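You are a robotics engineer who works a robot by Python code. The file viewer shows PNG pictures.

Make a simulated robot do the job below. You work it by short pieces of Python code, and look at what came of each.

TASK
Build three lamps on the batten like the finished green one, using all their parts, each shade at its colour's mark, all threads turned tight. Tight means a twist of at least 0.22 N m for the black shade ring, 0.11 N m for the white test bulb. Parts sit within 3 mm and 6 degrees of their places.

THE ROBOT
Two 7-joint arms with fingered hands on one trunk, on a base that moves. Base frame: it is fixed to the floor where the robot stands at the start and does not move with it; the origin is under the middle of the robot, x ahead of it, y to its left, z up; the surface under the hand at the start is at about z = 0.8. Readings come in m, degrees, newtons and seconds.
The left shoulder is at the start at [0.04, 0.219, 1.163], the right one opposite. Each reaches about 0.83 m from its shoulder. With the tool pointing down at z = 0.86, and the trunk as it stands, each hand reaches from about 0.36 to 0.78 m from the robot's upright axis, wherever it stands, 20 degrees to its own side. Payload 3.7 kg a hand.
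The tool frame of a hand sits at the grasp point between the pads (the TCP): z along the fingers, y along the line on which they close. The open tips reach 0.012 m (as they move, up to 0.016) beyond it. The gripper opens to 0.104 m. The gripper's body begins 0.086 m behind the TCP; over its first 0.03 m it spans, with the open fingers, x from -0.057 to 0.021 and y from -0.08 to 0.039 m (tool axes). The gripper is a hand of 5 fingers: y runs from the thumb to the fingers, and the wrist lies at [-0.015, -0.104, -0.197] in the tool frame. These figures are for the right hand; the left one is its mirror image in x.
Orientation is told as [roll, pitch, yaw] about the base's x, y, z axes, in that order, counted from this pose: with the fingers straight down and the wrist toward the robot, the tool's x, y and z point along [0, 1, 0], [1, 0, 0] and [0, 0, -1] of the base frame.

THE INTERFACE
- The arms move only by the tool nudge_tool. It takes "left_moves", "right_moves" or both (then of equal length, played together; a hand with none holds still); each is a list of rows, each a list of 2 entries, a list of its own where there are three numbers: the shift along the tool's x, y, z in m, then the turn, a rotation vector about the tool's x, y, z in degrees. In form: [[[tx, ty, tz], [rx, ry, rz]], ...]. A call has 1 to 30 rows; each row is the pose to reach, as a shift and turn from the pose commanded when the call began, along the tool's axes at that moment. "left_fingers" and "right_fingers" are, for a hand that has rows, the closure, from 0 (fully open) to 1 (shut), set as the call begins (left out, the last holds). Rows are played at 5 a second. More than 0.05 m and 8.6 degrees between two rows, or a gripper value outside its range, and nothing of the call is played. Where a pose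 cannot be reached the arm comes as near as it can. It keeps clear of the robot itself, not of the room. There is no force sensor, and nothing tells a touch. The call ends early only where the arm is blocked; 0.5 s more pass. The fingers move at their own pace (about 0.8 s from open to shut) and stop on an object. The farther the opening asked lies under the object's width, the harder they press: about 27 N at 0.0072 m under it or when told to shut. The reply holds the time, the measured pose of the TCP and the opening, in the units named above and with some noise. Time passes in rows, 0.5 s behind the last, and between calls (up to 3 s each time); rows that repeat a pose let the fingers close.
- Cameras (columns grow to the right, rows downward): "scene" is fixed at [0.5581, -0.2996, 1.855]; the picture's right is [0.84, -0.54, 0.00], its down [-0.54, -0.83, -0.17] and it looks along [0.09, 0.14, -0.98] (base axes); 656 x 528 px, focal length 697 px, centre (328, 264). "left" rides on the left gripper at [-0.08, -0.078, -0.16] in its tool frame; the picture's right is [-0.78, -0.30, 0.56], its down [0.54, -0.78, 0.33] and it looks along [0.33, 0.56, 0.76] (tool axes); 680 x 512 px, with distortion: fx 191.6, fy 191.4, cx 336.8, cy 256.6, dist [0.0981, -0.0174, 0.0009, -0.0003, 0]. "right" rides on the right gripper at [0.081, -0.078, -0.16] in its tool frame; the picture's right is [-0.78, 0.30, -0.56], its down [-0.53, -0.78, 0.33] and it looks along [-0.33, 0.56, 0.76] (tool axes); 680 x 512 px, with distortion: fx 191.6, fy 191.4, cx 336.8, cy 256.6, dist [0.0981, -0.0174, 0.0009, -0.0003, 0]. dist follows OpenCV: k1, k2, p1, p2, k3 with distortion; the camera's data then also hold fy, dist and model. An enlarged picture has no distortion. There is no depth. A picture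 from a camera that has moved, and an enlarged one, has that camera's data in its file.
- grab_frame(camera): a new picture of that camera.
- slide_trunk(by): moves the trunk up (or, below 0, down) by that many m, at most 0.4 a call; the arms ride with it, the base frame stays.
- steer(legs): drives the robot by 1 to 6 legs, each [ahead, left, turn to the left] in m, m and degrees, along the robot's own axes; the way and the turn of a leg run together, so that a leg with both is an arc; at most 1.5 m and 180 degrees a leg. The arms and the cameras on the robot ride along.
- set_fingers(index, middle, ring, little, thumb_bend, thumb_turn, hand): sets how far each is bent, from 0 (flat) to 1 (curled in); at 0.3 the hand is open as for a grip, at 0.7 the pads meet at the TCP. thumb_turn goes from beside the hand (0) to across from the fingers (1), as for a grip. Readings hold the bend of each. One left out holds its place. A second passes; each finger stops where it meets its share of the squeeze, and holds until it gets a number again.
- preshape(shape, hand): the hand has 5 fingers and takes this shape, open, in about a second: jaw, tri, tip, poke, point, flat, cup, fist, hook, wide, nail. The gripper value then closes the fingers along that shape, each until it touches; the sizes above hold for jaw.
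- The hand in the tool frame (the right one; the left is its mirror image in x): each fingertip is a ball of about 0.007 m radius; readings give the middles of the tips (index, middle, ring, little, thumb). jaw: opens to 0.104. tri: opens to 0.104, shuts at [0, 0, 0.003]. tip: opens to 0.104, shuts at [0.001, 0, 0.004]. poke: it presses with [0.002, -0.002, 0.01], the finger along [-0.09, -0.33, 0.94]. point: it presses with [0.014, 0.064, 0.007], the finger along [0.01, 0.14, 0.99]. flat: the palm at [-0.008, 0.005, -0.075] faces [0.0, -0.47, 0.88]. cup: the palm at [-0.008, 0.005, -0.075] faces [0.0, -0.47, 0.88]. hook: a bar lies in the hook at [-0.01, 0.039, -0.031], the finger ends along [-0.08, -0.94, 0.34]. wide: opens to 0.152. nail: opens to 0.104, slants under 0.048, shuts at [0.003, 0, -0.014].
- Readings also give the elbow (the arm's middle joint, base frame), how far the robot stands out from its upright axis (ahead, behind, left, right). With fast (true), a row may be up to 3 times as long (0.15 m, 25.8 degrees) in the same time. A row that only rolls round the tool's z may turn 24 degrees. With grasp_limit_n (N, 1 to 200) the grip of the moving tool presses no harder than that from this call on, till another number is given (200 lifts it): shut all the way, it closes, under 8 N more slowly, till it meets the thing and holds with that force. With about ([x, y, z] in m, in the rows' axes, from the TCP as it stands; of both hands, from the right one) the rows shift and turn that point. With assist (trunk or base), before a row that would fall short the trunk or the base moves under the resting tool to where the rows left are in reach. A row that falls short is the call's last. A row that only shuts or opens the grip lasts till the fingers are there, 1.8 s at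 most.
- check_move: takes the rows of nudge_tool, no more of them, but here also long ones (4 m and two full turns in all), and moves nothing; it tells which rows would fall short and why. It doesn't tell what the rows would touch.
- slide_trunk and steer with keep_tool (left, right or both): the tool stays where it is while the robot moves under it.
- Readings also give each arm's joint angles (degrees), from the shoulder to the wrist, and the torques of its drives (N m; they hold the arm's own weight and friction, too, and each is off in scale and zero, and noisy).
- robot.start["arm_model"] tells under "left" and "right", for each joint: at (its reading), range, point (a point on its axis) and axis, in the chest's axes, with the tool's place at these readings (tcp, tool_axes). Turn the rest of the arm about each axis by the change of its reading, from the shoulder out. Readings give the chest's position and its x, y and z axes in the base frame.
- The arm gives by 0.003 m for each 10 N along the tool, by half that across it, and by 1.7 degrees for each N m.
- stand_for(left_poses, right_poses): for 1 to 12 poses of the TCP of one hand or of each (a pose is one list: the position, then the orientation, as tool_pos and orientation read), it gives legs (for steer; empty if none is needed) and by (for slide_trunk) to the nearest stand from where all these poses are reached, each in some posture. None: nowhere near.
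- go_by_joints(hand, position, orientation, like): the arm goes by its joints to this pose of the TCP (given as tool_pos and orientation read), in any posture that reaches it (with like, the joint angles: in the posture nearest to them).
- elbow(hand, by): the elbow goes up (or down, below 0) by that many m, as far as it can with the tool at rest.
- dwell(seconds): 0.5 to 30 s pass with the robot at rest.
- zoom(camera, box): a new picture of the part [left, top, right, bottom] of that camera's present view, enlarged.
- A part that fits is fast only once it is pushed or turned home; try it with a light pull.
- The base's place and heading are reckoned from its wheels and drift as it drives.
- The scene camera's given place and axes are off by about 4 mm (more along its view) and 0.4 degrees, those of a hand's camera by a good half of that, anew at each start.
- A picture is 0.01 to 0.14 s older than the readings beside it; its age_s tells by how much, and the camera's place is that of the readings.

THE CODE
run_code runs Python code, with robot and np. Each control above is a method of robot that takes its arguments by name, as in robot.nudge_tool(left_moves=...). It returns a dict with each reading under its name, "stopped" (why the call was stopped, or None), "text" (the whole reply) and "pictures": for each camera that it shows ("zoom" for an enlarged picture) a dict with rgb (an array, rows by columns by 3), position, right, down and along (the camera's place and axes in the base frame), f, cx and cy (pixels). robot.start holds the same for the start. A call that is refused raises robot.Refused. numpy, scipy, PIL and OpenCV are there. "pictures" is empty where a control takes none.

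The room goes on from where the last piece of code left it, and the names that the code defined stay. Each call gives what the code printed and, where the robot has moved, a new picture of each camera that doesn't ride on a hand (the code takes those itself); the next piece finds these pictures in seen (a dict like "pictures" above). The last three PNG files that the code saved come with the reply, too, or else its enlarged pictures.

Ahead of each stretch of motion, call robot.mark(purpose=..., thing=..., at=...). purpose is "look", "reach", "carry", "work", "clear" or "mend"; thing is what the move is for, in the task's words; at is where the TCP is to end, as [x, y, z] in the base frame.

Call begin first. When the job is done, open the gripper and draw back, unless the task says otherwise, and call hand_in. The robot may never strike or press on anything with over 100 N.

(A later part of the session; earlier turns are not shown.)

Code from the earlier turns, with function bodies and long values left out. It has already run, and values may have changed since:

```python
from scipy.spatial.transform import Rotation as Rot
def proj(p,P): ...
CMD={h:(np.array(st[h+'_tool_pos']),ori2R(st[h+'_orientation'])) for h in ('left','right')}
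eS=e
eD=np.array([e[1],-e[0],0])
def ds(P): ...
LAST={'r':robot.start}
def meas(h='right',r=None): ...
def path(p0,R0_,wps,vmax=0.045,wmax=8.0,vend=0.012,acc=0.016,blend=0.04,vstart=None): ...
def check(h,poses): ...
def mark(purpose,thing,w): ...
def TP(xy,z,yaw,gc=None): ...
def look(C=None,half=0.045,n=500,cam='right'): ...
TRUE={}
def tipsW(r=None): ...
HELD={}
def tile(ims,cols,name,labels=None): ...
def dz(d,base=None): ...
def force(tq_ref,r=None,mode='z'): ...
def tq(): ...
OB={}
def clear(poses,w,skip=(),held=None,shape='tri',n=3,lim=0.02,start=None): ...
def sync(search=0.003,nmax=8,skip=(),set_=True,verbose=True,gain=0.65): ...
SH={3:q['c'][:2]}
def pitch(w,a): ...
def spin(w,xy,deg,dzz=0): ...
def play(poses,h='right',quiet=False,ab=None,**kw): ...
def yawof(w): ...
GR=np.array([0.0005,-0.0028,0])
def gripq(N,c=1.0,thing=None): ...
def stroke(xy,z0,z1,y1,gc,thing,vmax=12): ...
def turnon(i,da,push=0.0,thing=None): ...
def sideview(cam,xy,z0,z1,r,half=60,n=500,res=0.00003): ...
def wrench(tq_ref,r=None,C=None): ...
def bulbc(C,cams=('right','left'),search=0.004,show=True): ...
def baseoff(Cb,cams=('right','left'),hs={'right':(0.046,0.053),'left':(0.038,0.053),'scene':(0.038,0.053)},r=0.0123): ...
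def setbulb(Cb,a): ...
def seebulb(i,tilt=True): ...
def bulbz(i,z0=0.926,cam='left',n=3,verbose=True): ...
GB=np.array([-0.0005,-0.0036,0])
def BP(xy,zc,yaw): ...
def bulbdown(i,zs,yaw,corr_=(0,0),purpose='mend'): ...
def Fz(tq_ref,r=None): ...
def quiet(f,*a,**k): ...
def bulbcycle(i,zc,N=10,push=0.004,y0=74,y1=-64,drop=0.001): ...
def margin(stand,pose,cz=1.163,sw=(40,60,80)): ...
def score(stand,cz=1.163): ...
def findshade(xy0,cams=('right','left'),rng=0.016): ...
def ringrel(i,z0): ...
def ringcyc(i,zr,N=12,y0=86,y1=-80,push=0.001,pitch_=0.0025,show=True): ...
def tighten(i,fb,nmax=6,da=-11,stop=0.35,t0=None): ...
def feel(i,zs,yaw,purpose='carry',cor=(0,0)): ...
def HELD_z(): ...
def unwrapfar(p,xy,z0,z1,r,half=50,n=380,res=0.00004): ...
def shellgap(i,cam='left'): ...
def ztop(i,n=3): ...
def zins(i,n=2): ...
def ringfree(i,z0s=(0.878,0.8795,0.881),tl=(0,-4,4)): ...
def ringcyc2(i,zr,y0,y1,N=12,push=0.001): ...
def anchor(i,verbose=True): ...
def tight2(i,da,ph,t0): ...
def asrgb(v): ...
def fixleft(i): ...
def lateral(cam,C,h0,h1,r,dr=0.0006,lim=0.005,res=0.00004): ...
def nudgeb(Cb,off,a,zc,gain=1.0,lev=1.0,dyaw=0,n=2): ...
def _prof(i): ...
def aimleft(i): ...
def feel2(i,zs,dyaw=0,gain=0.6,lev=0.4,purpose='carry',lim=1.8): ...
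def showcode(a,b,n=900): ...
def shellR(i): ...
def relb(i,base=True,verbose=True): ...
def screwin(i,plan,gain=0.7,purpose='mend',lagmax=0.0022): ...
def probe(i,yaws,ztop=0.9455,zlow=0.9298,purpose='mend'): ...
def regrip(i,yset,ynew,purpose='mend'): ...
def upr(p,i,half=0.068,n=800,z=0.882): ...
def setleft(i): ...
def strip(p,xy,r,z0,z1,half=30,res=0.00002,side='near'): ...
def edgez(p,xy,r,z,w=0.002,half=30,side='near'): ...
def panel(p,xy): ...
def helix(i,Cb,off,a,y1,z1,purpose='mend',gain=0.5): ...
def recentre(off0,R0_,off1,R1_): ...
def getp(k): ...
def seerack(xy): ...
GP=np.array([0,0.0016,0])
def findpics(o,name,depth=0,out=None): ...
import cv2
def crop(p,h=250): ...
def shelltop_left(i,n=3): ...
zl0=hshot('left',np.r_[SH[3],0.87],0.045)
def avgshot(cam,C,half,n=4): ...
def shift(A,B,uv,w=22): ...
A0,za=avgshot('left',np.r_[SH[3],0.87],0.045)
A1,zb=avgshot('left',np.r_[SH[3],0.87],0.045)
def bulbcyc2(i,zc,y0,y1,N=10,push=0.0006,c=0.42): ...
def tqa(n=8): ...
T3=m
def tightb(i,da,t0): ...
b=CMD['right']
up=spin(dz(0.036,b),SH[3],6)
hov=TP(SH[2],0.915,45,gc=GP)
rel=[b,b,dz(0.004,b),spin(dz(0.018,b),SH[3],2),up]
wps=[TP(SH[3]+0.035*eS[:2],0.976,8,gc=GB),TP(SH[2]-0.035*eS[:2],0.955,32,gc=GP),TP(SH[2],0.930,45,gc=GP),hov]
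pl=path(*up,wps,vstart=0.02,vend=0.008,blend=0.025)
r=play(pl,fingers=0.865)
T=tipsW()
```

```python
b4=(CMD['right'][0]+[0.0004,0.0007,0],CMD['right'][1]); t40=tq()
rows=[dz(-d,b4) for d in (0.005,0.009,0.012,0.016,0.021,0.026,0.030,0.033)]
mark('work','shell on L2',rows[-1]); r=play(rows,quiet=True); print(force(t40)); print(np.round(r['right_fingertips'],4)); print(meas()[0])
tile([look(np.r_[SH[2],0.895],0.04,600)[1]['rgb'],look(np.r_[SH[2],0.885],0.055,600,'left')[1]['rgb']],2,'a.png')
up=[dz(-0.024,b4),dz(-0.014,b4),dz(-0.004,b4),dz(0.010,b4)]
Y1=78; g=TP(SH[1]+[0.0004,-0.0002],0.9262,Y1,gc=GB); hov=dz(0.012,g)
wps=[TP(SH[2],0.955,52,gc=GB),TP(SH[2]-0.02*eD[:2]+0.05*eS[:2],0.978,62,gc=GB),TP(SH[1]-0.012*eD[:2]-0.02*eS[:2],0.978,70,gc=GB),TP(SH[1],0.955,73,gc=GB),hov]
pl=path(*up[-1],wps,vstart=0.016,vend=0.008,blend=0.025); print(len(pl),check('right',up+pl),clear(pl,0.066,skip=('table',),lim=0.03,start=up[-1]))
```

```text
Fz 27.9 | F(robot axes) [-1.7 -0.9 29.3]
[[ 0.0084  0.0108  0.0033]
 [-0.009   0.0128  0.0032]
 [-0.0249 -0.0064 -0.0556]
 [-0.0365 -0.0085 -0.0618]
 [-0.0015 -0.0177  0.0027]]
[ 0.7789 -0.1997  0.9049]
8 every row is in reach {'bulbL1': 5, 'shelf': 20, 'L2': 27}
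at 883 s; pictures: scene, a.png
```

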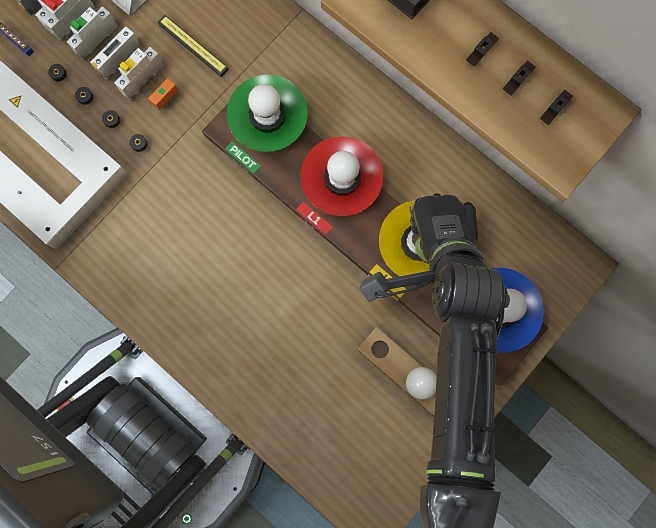

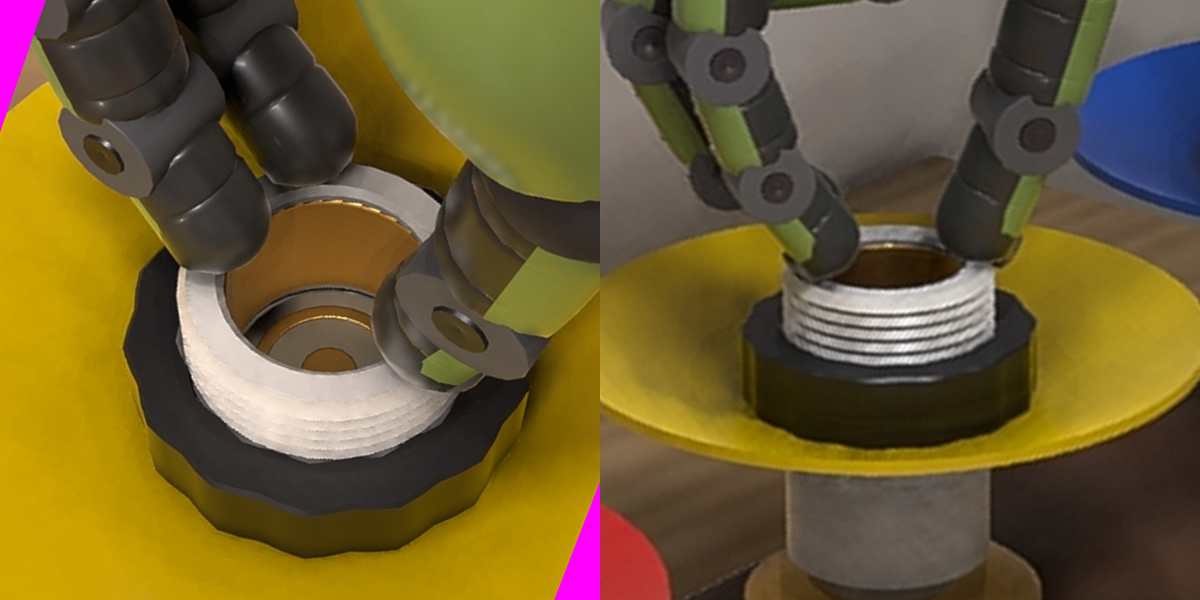

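```python
mark('clear','shell on L2',up[-1]); play(up,quiet=True)
mark('reach','white test bulb',g); r=play(pl,fingers=0.36)
sync(); quiet(setleft,1); HELD.update(C=np.array([GB[0],GB[1],0.014]),a=np.array([0,0,-1.]))
Cb,off,a,ims=relb(1,base=False); fr_,z_=shellR(1); p,R=TRUE['p']; hoff=((p+R@GB)[:2]-fr_['B'][:2]); print('hand off axis',np.round(hoff*1000,1),'cmd',np.round(((CMD['right'][0]+CMD['right'][1]@GB)[:2]-SH[1])*1000,1))
tile([look(Cb-[0,0,0.02],0.045,600)[1]['rgb'],look(Cb-[0,0,0.01],0.055,600,'left')[1]['rgb']],2,'a.png')
```

```text
t=886.1 right pos [ 0.7365 -0.0556  0.9357] ori [ 0.1  0.2 93.4] err mm [ 0.3 -0.1 -2.5] deg [-0.21  0.09 -0.59] open 0.0665 q [87.1, 23.8, -90.4, 63.4, 113.6, -59.3, -45.3] chest z 1.1641 
locate right pbulb:0.1 lab1:0.3 labP:0.2 shift [-0.7 -1.   0. ] [ 0.01 -0.02  0.08] sd 0.48
true [ 0.7365 -0.0551  0.9357] [ 0.27  0.17 93.7 ] minus cmd mm [ 0.28  0.36 -2.53] deg [-0.19  0.25 -0.29]
z 0.9237 centre off [ 0.05 -0.55] tip off [-0.12 -0.73] tilt [0.2 0.2]  | C [0.53 0.39] B [] along 0.01 vs -0.37 inl 1.00 0.91
hand off axis [0.8 0.6] cmd [0.6 0. ]
at 886 s; pictures: scene, a.png
```

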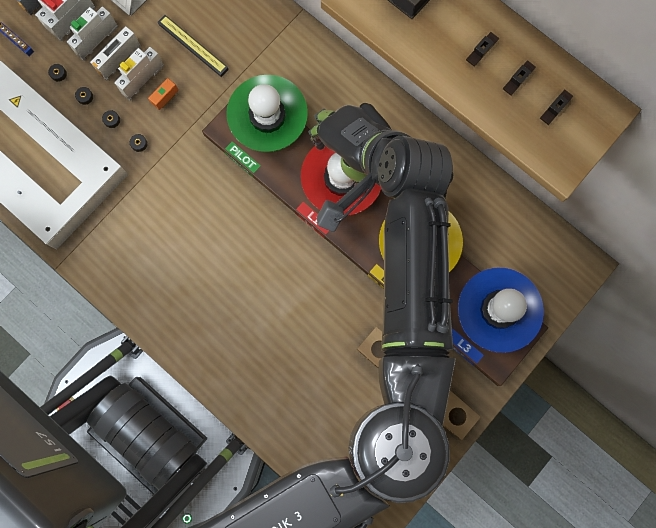

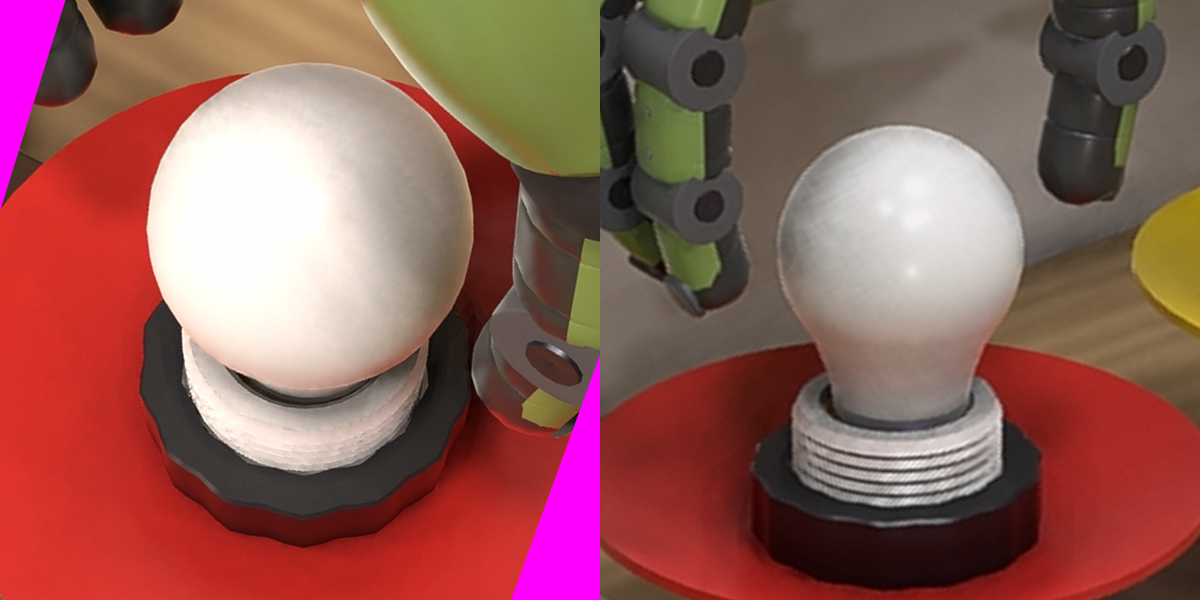

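```python
thing='white test bulb'; b=CMD['right']; w=(b[0]+[-0.0005,-0.0007,-0.0095],b[1]); mark('reach',thing,w)
play([((b[0]+w[0])/2,b[1]),w],fingers=0.42,quiet=True); gripq(10,thing=thing); print(LAST['r']['right_fingertips'])
HELD['C']=np.array([GB[0],GB[1],0.002]); Cb,off,a,ims=relb(1,base=False); p,R=TRUE['p']; o=R.T@(Cb-p); print('in tool',np.round(o*1000,1)); HELD['C']=o
assert abs(o[:2]-GB[:2]).max()<0.0035 and 0<o[2]<0.005
b=CMD['right']; OB.pop('bulbL1',None)
rows=[dz(d_,b) for d_ in (0.002,0.007,0.016)]; w1=spin(dz(0.028,b),SH[1],-3)
wps=[spin(dz(0.040,b),SH[1],-6),BP(SH[1]-0.008*eD[:2]-0.04*eS[:2],0.968,70),BP(SH[2]+0.02*eS[:2],0.968,72),BP(SH[2],0.958,74)]
pl=rows+[w1]+path(*w1,wps,vstart=0.014,vend=0.006,blend=0.015); c_=check('right',pl); cl=clear(pl[3:],0.05,skip=('table',),lim=0.03); print(len(pl),c_,cl)
assert 'every row' in c_ and min(list(cl.values())+[99])>15
mark('carry','white test bulb for L2',pl[-1]); r=play(pl)
sync(); quiet(setleft,2); Cb,off,a,ims=relb(2); setbulb(Cb,a); tile(ims,1,'b.png')
tile([look(Cb-[0,0,0.04],0.04,600)[1]['rgb'],look(Cb-[0,0,0.04],0.045,600,'left')[1]['rgb']],2,'a.png')
```

```text
[[0.0092, 0.0232, 0.0034], [-0.0093, 0.024, 0.0036], [-0.0248, -0.0069, -0.0607], [-0.0359, -0.0069, -0.0668], [0.0008, -0.0276, 0.0035]]
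z 0.9243 centre off [-0.4   1.04] tip off [-0.51  0.86] tilt [0.1 0.2]  | C [-0.65 -1.04] B [] along 1.11 vs 0.48 inl 1.00 0.87
in tool [ 0.3 -2.3  1.5]
11 every row is in reach {'shelf': 25}
t=891.4 right pos [ 0.7795 -0.2004  0.96  ] ori [-0.1  0.1 89.8] err mm [ 0.8 -2.1  0.7] deg [-0.1  -0.1  -0.19] open 0.0364 q [88.9, 40.6, -88.4, 65.1, 118.3, -67.1, -55.2] chest z 1.1596 
locate right lab2:0.2 lab1:0.1 pbulb:0.3 labP:0.4 shift [-0.6 -0.  -1.2] [-0.05  0.01  0.05] sd 0.5
true [ 0.779  -0.1994  0.9582] [ 0.05  0.07 89.98] minus cmd mm [ 0.27 -1.16 -1.11] deg [-0.07  0.05 -0.  ]
z 0.9570 centre off [ 1.44 -0.62] tip off [ 1.03 -2.3 ] tilt [0.5 1.9] seen | C [-0.39  1.46] B [0.98 2.34] along 0.10 vs 0.61 inl 0.99 0.90
centre in tool mm [ 1.08 -3.01  0.62] axis in tool [-0.43  1.89]
at 891 s; pictures: scene, b.png, a.png
```

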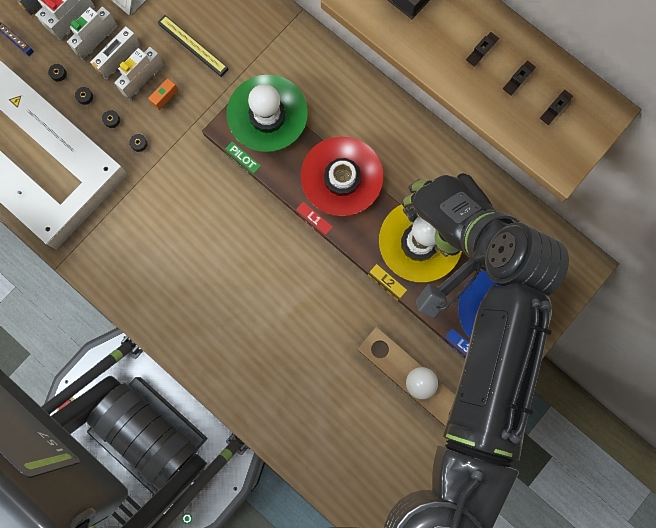

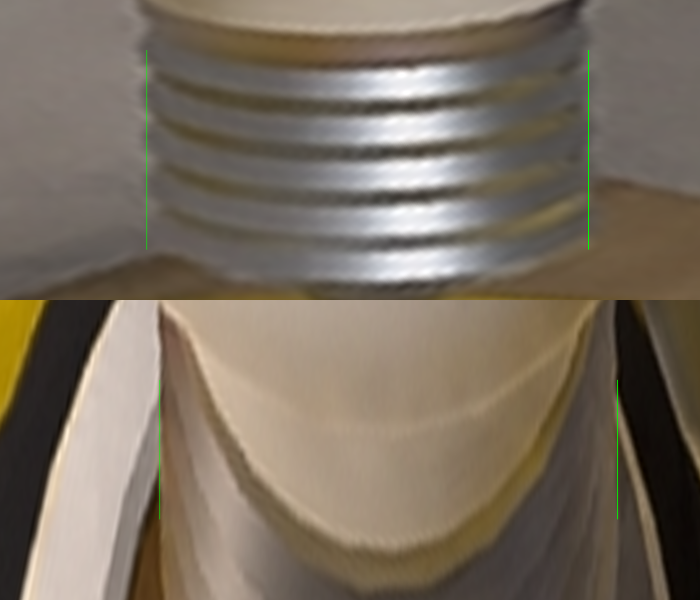

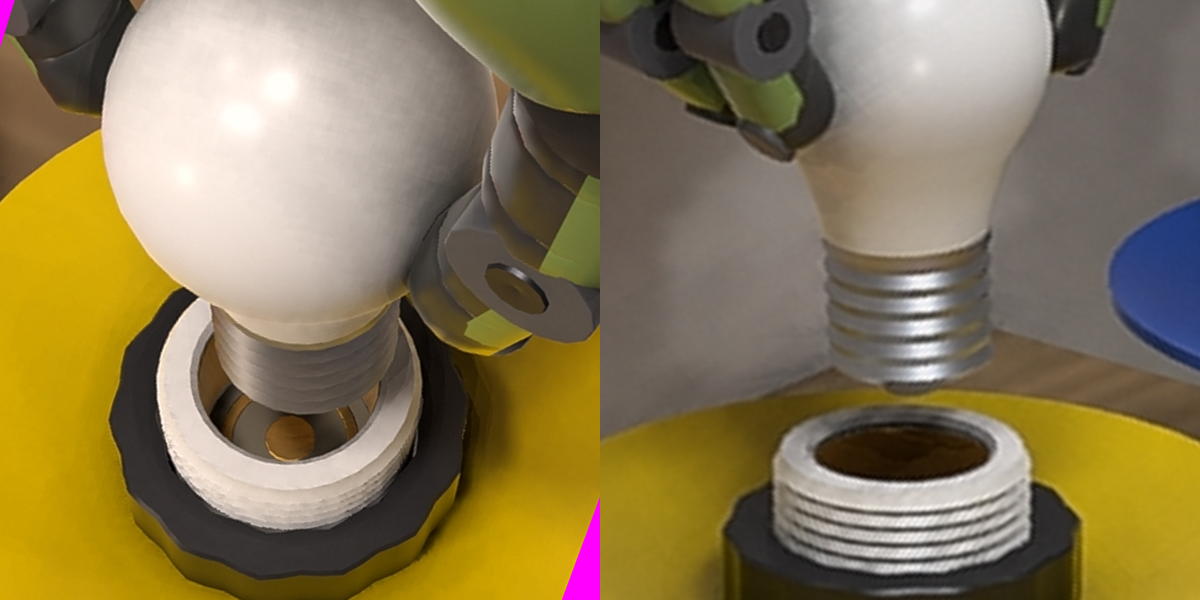

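```python
thing='white test bulb on L2'
rows=nudgeb(Cb,off,a,0.951,gain=0.9,lev=1.0); mark('carry',thing,BP(SH[2],0.9334,74)); play(rows,quiet=True)
Cb,off,a,ims=relb(2); setbulb(Cb,a)
Cb,off,a,F=feel2(2,[0.946,0.940,0.935,0.9305],gain=0.5,lev=0.0,purpose='carry')
```

```text
z 0.9516 centre off [0.25 0.62] tip off [0.47 0.67] tilt [-0.2 -0.1] seen | C [-0.72 -0.24] B [-0.86 -0.13] along 0.21 vs 0.62 inl 0.99 0.96
centre in tool mm [ 1.59 -2.01  0.52] axis in tool [-0.61  1.86]
asked 0.9460 Fz -0.2 z 0.9467 centre off [-0.43  0.54] tip off [-0.22  0.58] tilt [-0.2 -0.1] seen | C [-0.21 -0.68] B [-0.34 -0.57] along 0.05 vs 0.08 inl 0.99 0.96
asked 0.9400 Fz -0.1 z 0.9400 centre off [-0.24  0.45] tip off [-0.24  0.5 ] tilt [-0.  -0.1] seen | C [-0.18 -0.5 ] B [-0.22 -0.53] along 0.45 vs 0.14 inl 0.99 0.93
asked 0.9350 Fz -0.2 z 0.9345 centre off [-0.24  0.25] tip off [-0.17  0.26] tilt [-0.1 -0. ]  | C [-0.07 -0.34] B [-0.22] along -0.02 vs 0.01 inl 0.99 0.94
asked 0.9305 Fz 3.8 z 0.9334 centre off [ 0.48 -0.01] tip off [0.74 0.11] tilt [-0.3 -0.1]  | C [-0.26  0.34] B [-0.1] along 0.37 vs 0.34 inl 0.99 0.83
at 895 s; pictures: scene, a.png
```

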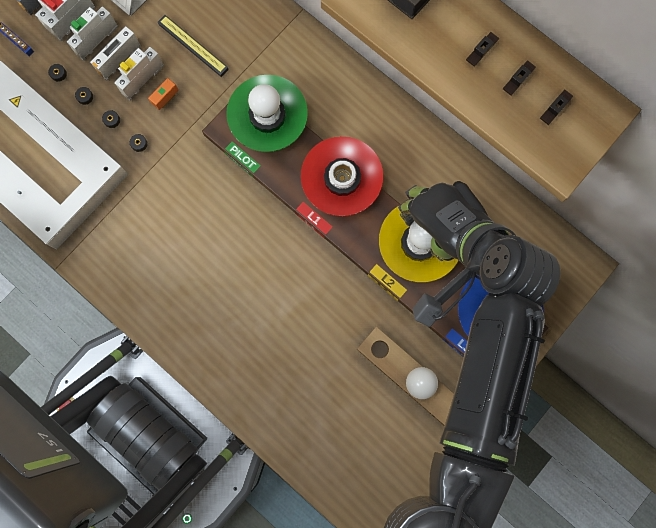

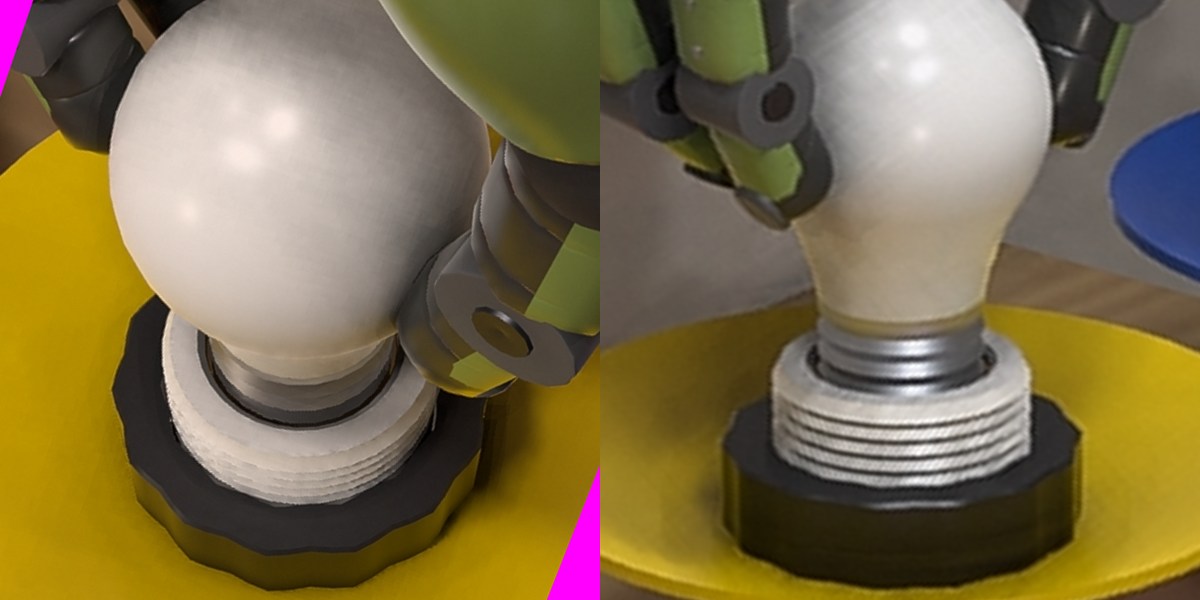

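```python
thing='white test bulb on L2'; b=CMD['right']; z=b[0][2]
test=[spin(b,SH[2],a_,0.002) for a_ in np.linspace(0,-138,16)]; print(clear(test,0.04,skip=('table',),lim=0.03))
test2=[TP(SH[2],0.935,y,gc=GB) for y in np.linspace(82,-64,16)]; print(clear(test2,0.062,skip=('table',),lim=0.03))
assert clear(test,0.04,skip=('table',),lim=0.03).get('shelf',99)>12
r=quiet(stroke,SH[2],z+0.0014,z+0.0002,-64,GB,thing,vmax=14); print(r['right_fingertips'],tq()[6])
Cb,off,a,ims=relb(2,base=False); TOTB=138
zc=0.9334-0.00138
if abs(Cb[2]-zc)<0.0006:
    for k in range(3):
        za,zb=bulbcyc2(2,zc,82,-64); zc-=0.00146; TOTB+=146
        if abs(zb-zc)>0.0007: break
print(TOTB,zc)
tile([look(np.r_[SH[2],0.90],0.04,600)[1]['rgb'],look(np.r_[SH[2],0.90],0.045,600,'left')[1]['rgb']],2,'a.png')
```

```text
{'shelf': 25, 'L2': 28}
{'shelf': 14}
[[0.0093, 0.0246, 0.0043], [-0.0093, 0.024, 0.0036], [-0.0248, -0.0054, -0.0663], [-0.0371, -0.006, -0.0699], [0.0005, -0.0283, 0.0034]] 0.18
z 0.9323 centre off [ 0.16 -0.25] tip off [ 0.79 -0.23] tilt [-0.7 -0. ]  | C [ 0.17 -0.19] B [] along 0.00 vs 0.25 inl 0.99 0.91
z before 0.9322 after 0.9307 j7 0.11 thumb x 0.0 grip at [ 0.6 -3.8  3.4] off [0.2 0. ]
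z before 0.9306 after 0.9293 j7 0.20 thumb x 0.5 grip at [-0.4 -3.7  3.8] off [ 0.3 -0. ]
z before 0.9291 after 0.9278 j7 0.07 thumb x 0.4 grip at [-0.6 -4.3  3.8] off [ 0.2 -0.1]
576 0.9276399999999999
at 921 s; pictures: scene, a.png
```

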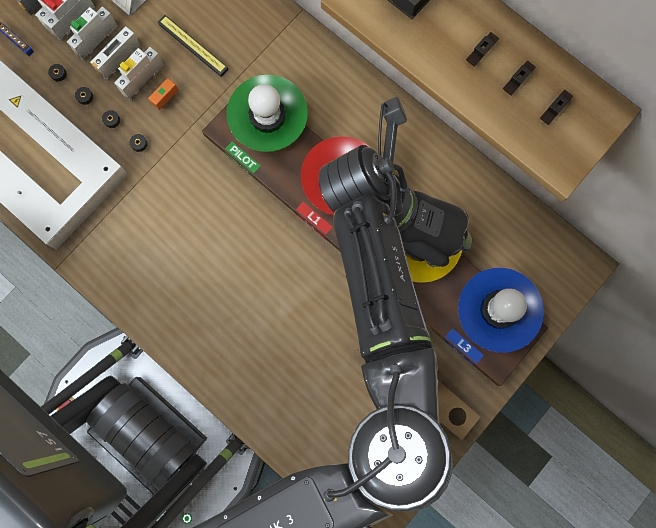

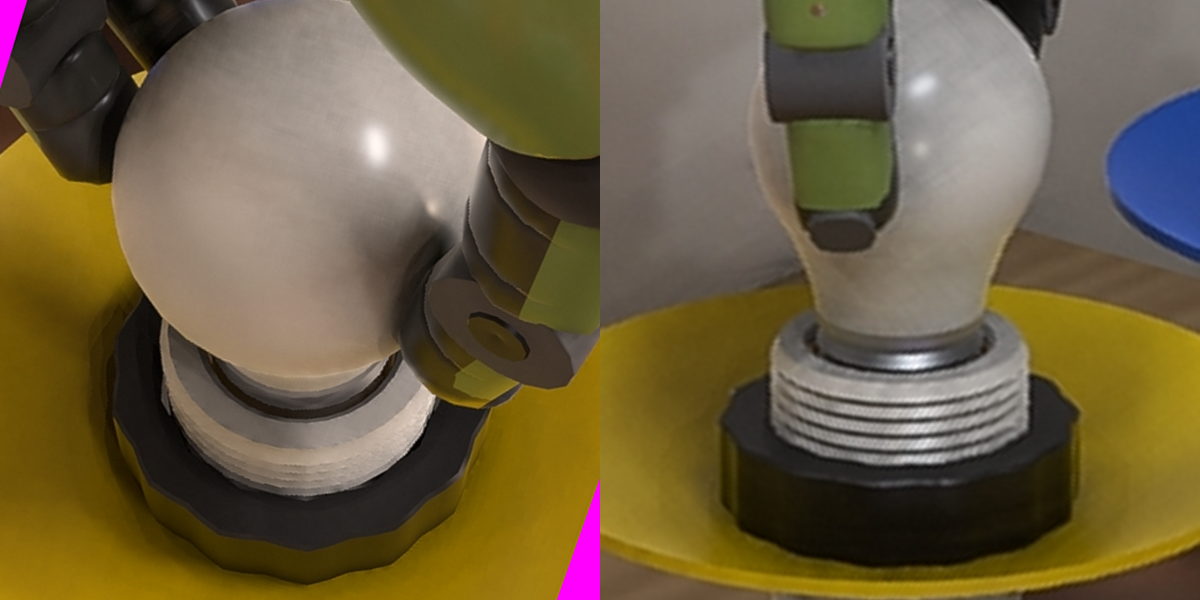

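```python
for y0,y1 in ((80,-52),(75,-45)):
    za,zb=bulbcyc2(2,zc,y0,y1); zc-=(y0-y1)*1e-5; TOTB+=y0-y1; assert abs(zb-zc)<0.0007
za,zb=bulbcyc2(2,zc,75,10,N=16); TOTB+=65; T2=tq(); print(TOTB,T2)
for k in range(4):
    d7,mz=tightb(2,-9,T2); TOTB+=9
    if d7>0.25: break
print(TOTB)
tile([look(np.r_[SH[2],0.90],0.04,600)[1]['rgb'],look(np.r_[SH[2],0.90],0.045,600,'left')[1]['rgb']],2,'a.png')
```

```text
z before 0.9277 after 0.9264 j7 0.27 thumb x -1.1 grip at [-0.7 -5.   2.4] off [0.3 0. ]
z before 0.9266 after 0.9253 j7 0.29 thumb x -0.4 grip at [ 0.2 -3.5  2.1] off [0.2 0.1]
z before 0.9252 after 0.9242 j7 0.14 thumb x -1.1 grip at [-0.4 -4.   2.2] off [ 0.6 -0. ]
893 [17.98  1.03  6.23 -2.51 -1.54  0.12  0.14]
yaw 1 z 0.9243 j7 0.26 (d 0.12) Mz -0.20 F [-2.2 -1.1  2.1] lag -0.09 thumb x -1.7 fingers x 0.2 [ 0.89  0.84  0.13  0.05 -0.06 -0.33  0.12]
yaw -8 z 0.9242 j7 0.35 (d 0.21) Mz -0.37 F [-0.6  0.3  0.2] lag 0.01 thumb x -0.5 fingers x 0.2 [ 0.04 -0.11 -0.12 -0.06 -0.08 -0.34  0.21]
yaw -17 z 0.9242 j7 0.54 (d 0.40) Mz -0.50 F [-1.4  2.4  0.9] lag 0.11 thumb x -0.5 fingers x -0.8 [ 0.89 -1.11  0.18  0.71  0.02  0.    0.4 ]
920
at 945 s; pictures: scene, a.png
```

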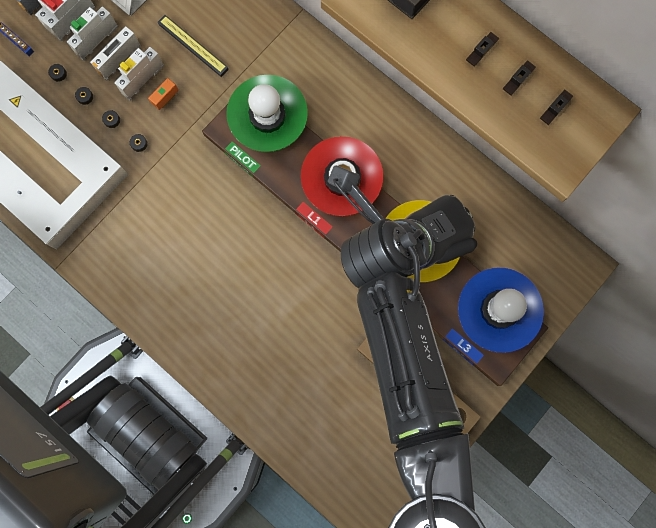

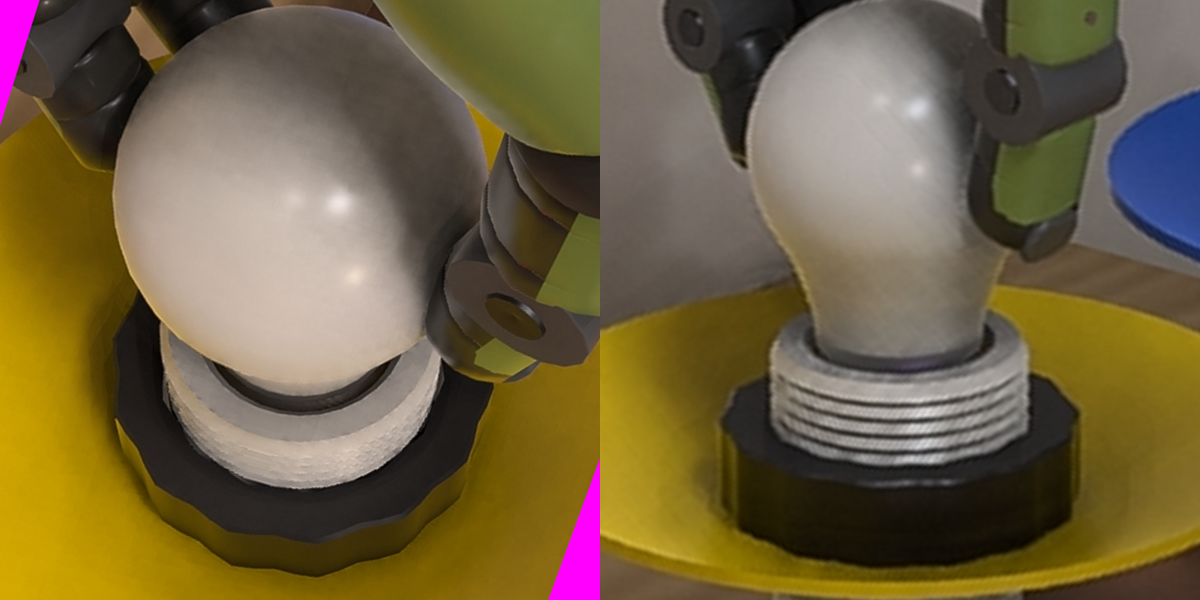

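```python
def relshift(Ia,Ib,za_,i,w=14):
    vd=(za_['position']-np.r_[SH[i],0])[:2]; vd/=np.linalg.norm(vd); lat=np.array([-vd[1],vd[0]]); out={}
    def P(r,z,an): 
        an=np.radians(an); return np.r_[SH[i]+r*(np.cos(an)*vd+np.sin(an)*lat),z]
    up=(proj(za_,np.r_[SH[i],0.871])-proj(za_,np.r_[SH[i],0.870]))[0]; u=up/np.linalg.norm(up)
    a=cv2.cvtColor(np.float32(Ia),cv2.COLOR_RGB2GRAY); b=cv2.cvtColor(np.float32(Ib),cv2.COLOR_RGB2GRAY)
    for k,Q in dict(thread=P(0.0195,0.886,0),ringL=P(0.027,0.880,50),ringR=P(0.027,0.880,-50),shadeN=P(0.06,0.878,0),shadeL=P(0.06,0.878,70),shadeR=P(0.06,0.878,-70),roseN=P(0.028,0.826,0),roseL=P(0.028,0.826,60),roseR=P(0.028,0.826,-60),cupfoot=P(0.019,0.833,0)).items():
        uv=proj(za_,Q)[0]; uu,vv=int(uv[0]),int(uv[1]); M=np.eye(2,3,dtype=np.float32); M[:,2]=[uu-w,vv-w]
        try:
            cc,M=cv2.findTransformECC(a[vv-w:vv+w,uu-w:uu+w].copy(),b,M,cv2.MOTION_TRANSLATION,(3,100,1e-6),None,1); s_=M[:,2]-[uu-w,vv-w]
            out[k]=(round(float(s_@up/(up@up)),2),round(cc,2))
        except Exception as e: out[k]=None
    return out
print('0->11 L3',relshift(zl0['rgb'],A0,zl0,3)); print('0->11 L2',relshift(zl0['rgb'],A0,zl0,2))
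print('11->28 L3',relshift(A0,A1,zl0,3)); print('11->28 L2',relshift(A0,A1,zl0,2))
```

```text
0->11 L3 {'thread': (-0.71, 0.97), 'ringL': (-0.7, 0.99), 'ringR': (-0.82, 0.97), 'shadeN': (-0.62, 1.0), 'shadeL': (-0.67, 0.97), 'shadeR': (-0.75, 0.94), 'roseN': (-0.43, 0.99), 'roseL': (-0.48, 0.99), 'roseR': (-0.38, 1.0), 'cupfoot': (-0.44, 0.99)}
0->11 L2 {'thread': (-0.34, 0.97), 'ringL': (-0.4, 0.99), 'ringR': (-0.4, 0.99), 'shadeN': (-0.27, 0.99), 'shadeL': (-0.33, 1.0), 'shadeR': (-0.31, 0.99), 'roseN': (-0.22, 0.99), 'roseL': (-0.29, 0.99), 'roseR': (-0.28, 0.99), 'cupfoot': (-0.26, 1.0)}
11->28 L3 {'thread': (-3.83, 0.15), 'ringL': (-1.21, 0.99), 'ringR': (1.27, 0.78), 'shadeN': (-0.86, 0.99), 'shadeL': (-1.02, 0.98), 'shadeR': (-1.32, 0.98), 'roseN': (-0.96, 0.99), 'roseL': (-1.02, 0.99), 'roseR': (-0.95, 1.0), 'cupfoot': (-0.99, 0.99)}
11->28 L2 {'thread': (-0.83, 0.96), 'ringL': (-0.83, 0.99), 'ringR': (-0.84, 0.98), 'shadeN': (-0.68, 0.99), 'shadeL': (-0.77, 1.0), 'shadeR': (-0.94, 0.95), 'roseN': (-0.63, 0.99), 'roseL': (-0.73, 0.99), 'roseR': (-0.71, 0.99), 'cupfoot': (-0.63, 0.99)}
at 945 s; pictures: none, as the robot has not moved
```

```python
quiet(setleft,3)
A2,zc_=avgshot('left',np.r_[SH[3],0.87],0.045,6)
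print(zl0['cx'],zl0['cy'],zl0['f'],zc_['cx'],zc_['cy'],zc_['f'],zl0['position'],zc_['position'])
tile([zl0['rgb'],A0.astype(np.uint8),A2.astype(np.uint8)],3,'a.png')
def relshift2(Ia,Ib,za_,zb_,i,w=14):
    vd=(za_['position']-np.r_[SH[i],0])[:2]; vd/=np.linalg.norm(vd); lat=np.array([-vd[1],vd[0]]); out={}
    def P(r,z,an): 
        an=np.radians(an); return np.r_[SH[i]+r*(np.cos(an)*vd+np.sin(an)*lat),z]
    up=(proj(za_,np.r_[SH[i],0.871])-proj(za_,np.r_[SH[i],0.870]))[0]
    a=cv2.cvtColor(np.float32(Ia),cv2.COLOR_RGB2GRAY); b=cv2.cvtColor(np.float32(Ib),cv2.COLOR_RGB2GRAY)
    for k,Q in dict(thread=P(0.0195,0.884,0),ringL=P(0.027,0.878,50),ringR=P(0.027,0.878,-50),shadeN=P(0.06,0.878,0),shadeL=P(0.06,0.878,70),shadeR=P(0.06,0.878,-70),roseN=P(0.028,0.826,0),roseL=P(0.028,0.826,60),roseR=P(0.028,0.826,-60),cupfoot=P(0.019,0.833,0)).items():
        uv=proj(za_,Q)[0]; d0=proj(zb_,Q)[0]-uv; uu,vv=int(uv[0]),int(uv[1]); M=np.eye(2,3,dtype=np.float32); M[:,2]=np.array([uu-w,vv-w])+d0
        try:
            cc,M=cv2.findTransformECC(a[vv-w:vv+w,uu-w:uu+w].copy(),b,M,cv2.MOTION_TRANSLATION,(3,100,1e-6),None,1); s_=M[:,2]-[uu-w,vv-w]-d0
            out[k]=(round(float(s_@up/(up@up)),2),round(cc,2))
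        except Exception as e: out[k]=None
    return out
for i in (3,2): print('before press -> now L%d'%i,relshift2(zl0['rgb'],A2,zl0,zc_,i))
```

```text
690.4 934.0 1190.8 690.5 939.5 1200.5 [0.1588 0.2215 1.1884] [0.1588 0.2215 1.1884]
before press -> now L3 {'thread': (0.03, 0.97), 'ringL': (0.05, 0.99), 'ringR': (0.07, 0.96), 'shadeN': (0.02, 0.99), 'shadeL': (-0.08, 0.92), 'shadeR': (7.94, 0.22), 'roseN': (0.08, 0.98), 'roseL': (0.01, 0.99), 'roseR': (0.06, 0.98), 'cupfoot': (0.04, 0.98)}
before press -> now L2 {'thread': (0.2, 0.95), 'ringL': (0.23, 0.98), 'ringR': (0.24, 0.97), 'shadeN': (0.52, 0.94), 'shadeL': (-0.04, 0.98), 'shadeR': (0.11, 0.99), 'roseN': (0.19, 0.98), 'roseL': (0.13, 0.99), 'roseR': (0.21, 0.99), 'cupfoot': (0.2, 0.99)}
at 945 s; pictures: a.png
```

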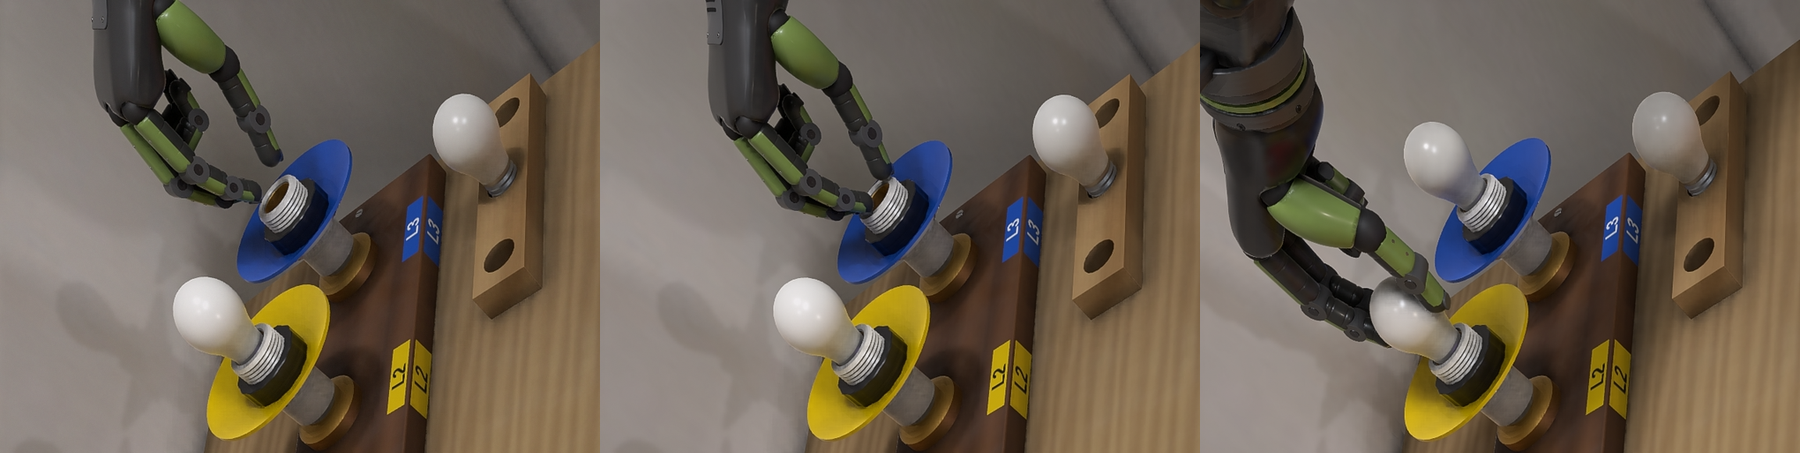

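```python
OB['bulbL2']=[('s',np.r_[SH[2],0.9244],0.0235)]
b=CMD['right']; y0=yawof(b); up=spin(dz(0.036,b),SH[2],6); YR=50; g=TP(SH[1],0.8828,YR,gc=GR); hov=dz(0.016,g)
rel=[b,b,dz(0.004,b),spin(dz(0.018,b),SH[2],2),up]
wps=[TP(SH[2]+0.035*eS[:2],0.976,6,gc=GB),TP(SH[1]-0.035*eS[:2],0.955,34,gc=GR),TP(SH[1],0.922,YR,gc=GR),hov]
pl=path(*up,wps,vstart=0.02,vend=0.008,blend=0.025); c_=check('right',rel+pl); cl=clear(pl,0.066,skip=('table',),lim=0.03,start=up); print(len(pl),c_,clear(rel[2:],0.062,skip=('table',),lim=0.03),cl,clear([g,spin(g,SH[1],-20),spin(g,SH[1],-40)],0.066,skip=('table','L1'),lim=0.04))
print(np.round([ds(np.r_[w[0][:2],0])[:2].tolist()+[w[0][2],yawof(w)] for w in pl],3))
```

```text
11 every row is in reach {'bulbL2': 2, 'L2': 28} {'L1': 6, 'bulbL2': 18} {'pilot': 38}
[[ 0.696 -0.401  0.965 -7.727]
 [ 0.696 -0.388  0.97  -1.837]
 [ 0.695 -0.372  0.974  5.526]
 [ 0.695 -0.352  0.971 12.89 ]
 [ 0.695 -0.332  0.965 20.253]
 [ 0.695 -0.311  0.96  27.616]
 [ 0.694 -0.291  0.952 34.98 ]
 [ 0.694 -0.275  0.938 42.343]
 [ 0.694 -0.26   0.924 48.888]
 [ 0.694 -0.258  0.906 50.   ]
 [ 0.694 -0.258  0.899 50.   ]]
at 945 s; pictures: scene
```

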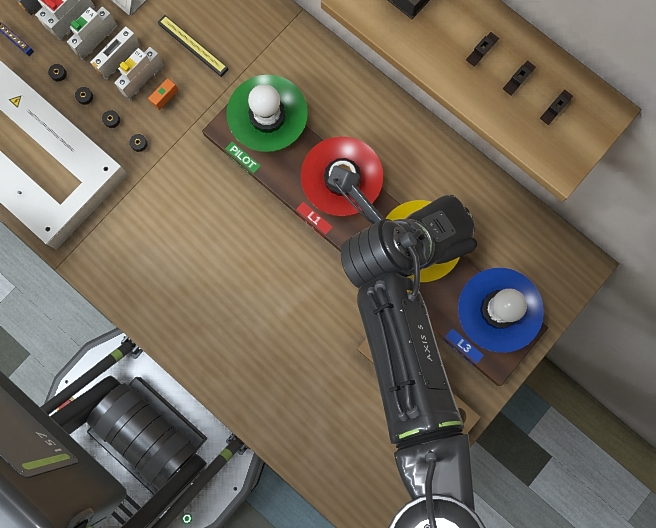

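```python
mark('clear','white test bulb on L2',up); play(rel,fingers=0.42,quiet=True)
mark('reach','black shade ring on L1',g); r=play(pl,fingers=0.37); sync(); anchor(1); quiet(setleft,1)
p,R=TRUE['p']; hoff=(p+R@GR)[:2]-SH[1]; print('hand off axis',np.round(hoff*1000,1),p[2],CMD['right'][0][2])
fa=ringrel(1,0.868)
tile([look(np.r_[SH[1],0.885],0.05,600)[1]['rgb'],look(np.r_[SH[1],0.885],0.055,600,'left')[1]['rgb'],look(np.r_[SH[2],0.905],0.045,600,'left')[1]['rgb']],3,'a.png')
```

```text
t=950.4 right pos [ 0.7378 -0.0567  0.8987] ori [-0.1  0.  65.7] err mm [-0.3 -0.2 -0.1] deg [-0.04 -0.09 -0.29] open 0.0659 q [88.3, 28.3, -99.2, 78.5, 89.5, -43.0, 1.1] chest z 1.1586 
locate right pbulb:0.2 lab1:0.2 labP:0.2 shift [-0.6 -0.9 -0.1] [ 0.03 -0.06  0.05] sd 0.48
true [ 0.7386 -0.0568  0.8979] [-0.17  0.05 65.85] minus cmd mm [ 0.51 -0.34 -0.86] deg [-0.11 -0.14 -0.13]
anchor shift [-1.1  0.9  0.3] inl 1.00 n 133 true-cmd [-0.  -0.1  0.1]
hand off axis [ 0.3 -0.4] 0.8983515774481424 0.8982417568584341
ring z 0.8677 (raw 0.8679, shell 0.8934) phase 20.4 off [-0.08 -0.05] tilt [-0.09 -0.03] inl 0.93
at 950 s; pictures: scene, a.png
```

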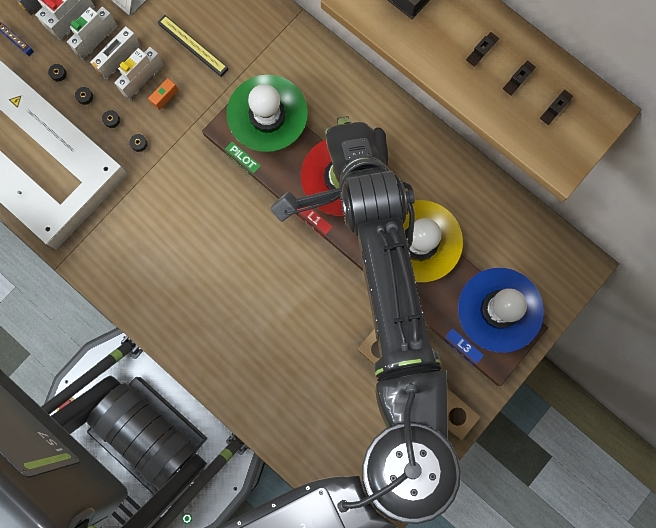

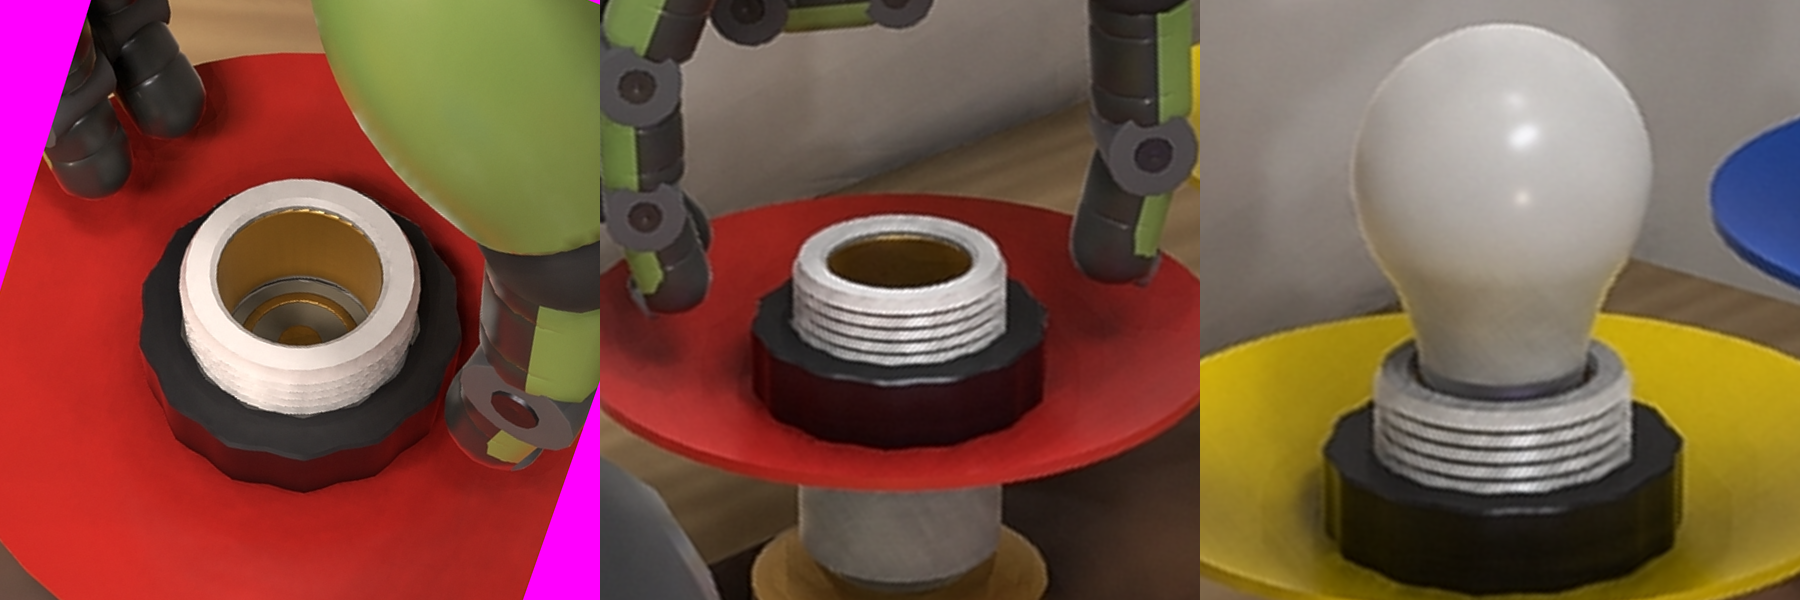

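```python
thing='black shade ring on L1'; b=CMD['right']; w=(b[0]+[-0.0002,0.0003,-0.0152],b[1]); mark('reach',thing,w)
play([dz(-0.007,b),dz(0.003,w),w],quiet=True); gripq(16,thing=thing); TR=tq(); print(TR,LAST['r']['right_fingertips'])
TR0=TR.copy(); TR0[6]=0.19; fc=fa
for k in range(3):
    fc=tight2(1,-8,fc['ph'],TR0)
    if tq()[6]>0.62: break
tile([look(np.r_[SH[1],0.885],0.05,600)[1]['rgb'],look(np.r_[SH[1],0.885],0.055,600,'left')[1]['rgb']],2,'a.png')
```

```text
[19.09 -0.46  5.71 -1.    0.06  0.9   0.18] [[0.0085, 0.031, 0.0042], [-0.0096, 0.0304, 0.0042], [-0.025, -0.0071, -0.055], [-0.0369, -0.0082, -0.0618], [0.0004, -0.0342, 0.0027]]
yaw 42 ring turned -0.8 inl 0.89 j7 0.25 Mz -0.08 F [ 1.1 -1.7  1.9] lag 0.37 thumb x -2.9 fingers x 0.5 [88.5, 27.9, -102.9, 80.6, 80.9, -40.4, 16.1]
yaw 34 ring turned -4.4 inl 0.93 j7 0.54 Mz -0.46 F [1.6 1.8 1.9] lag 0.47 thumb x -2.9 fingers x 0.2 [89.4, 27.3, -104.1, 83.1, 71.5, -42.5, 31.9]
yaw 26 ring turned -3.0 inl 0.89 j7 0.91 Mz -0.89 F [0.8 4.8 1.2] lag 0.67 thumb x -2.9 fingers x 0.2 [89.4, 26.9, -104.1, 85.0, 64.1, -46.2, 45.0]
at 955 s; pictures: scene, a.png
```

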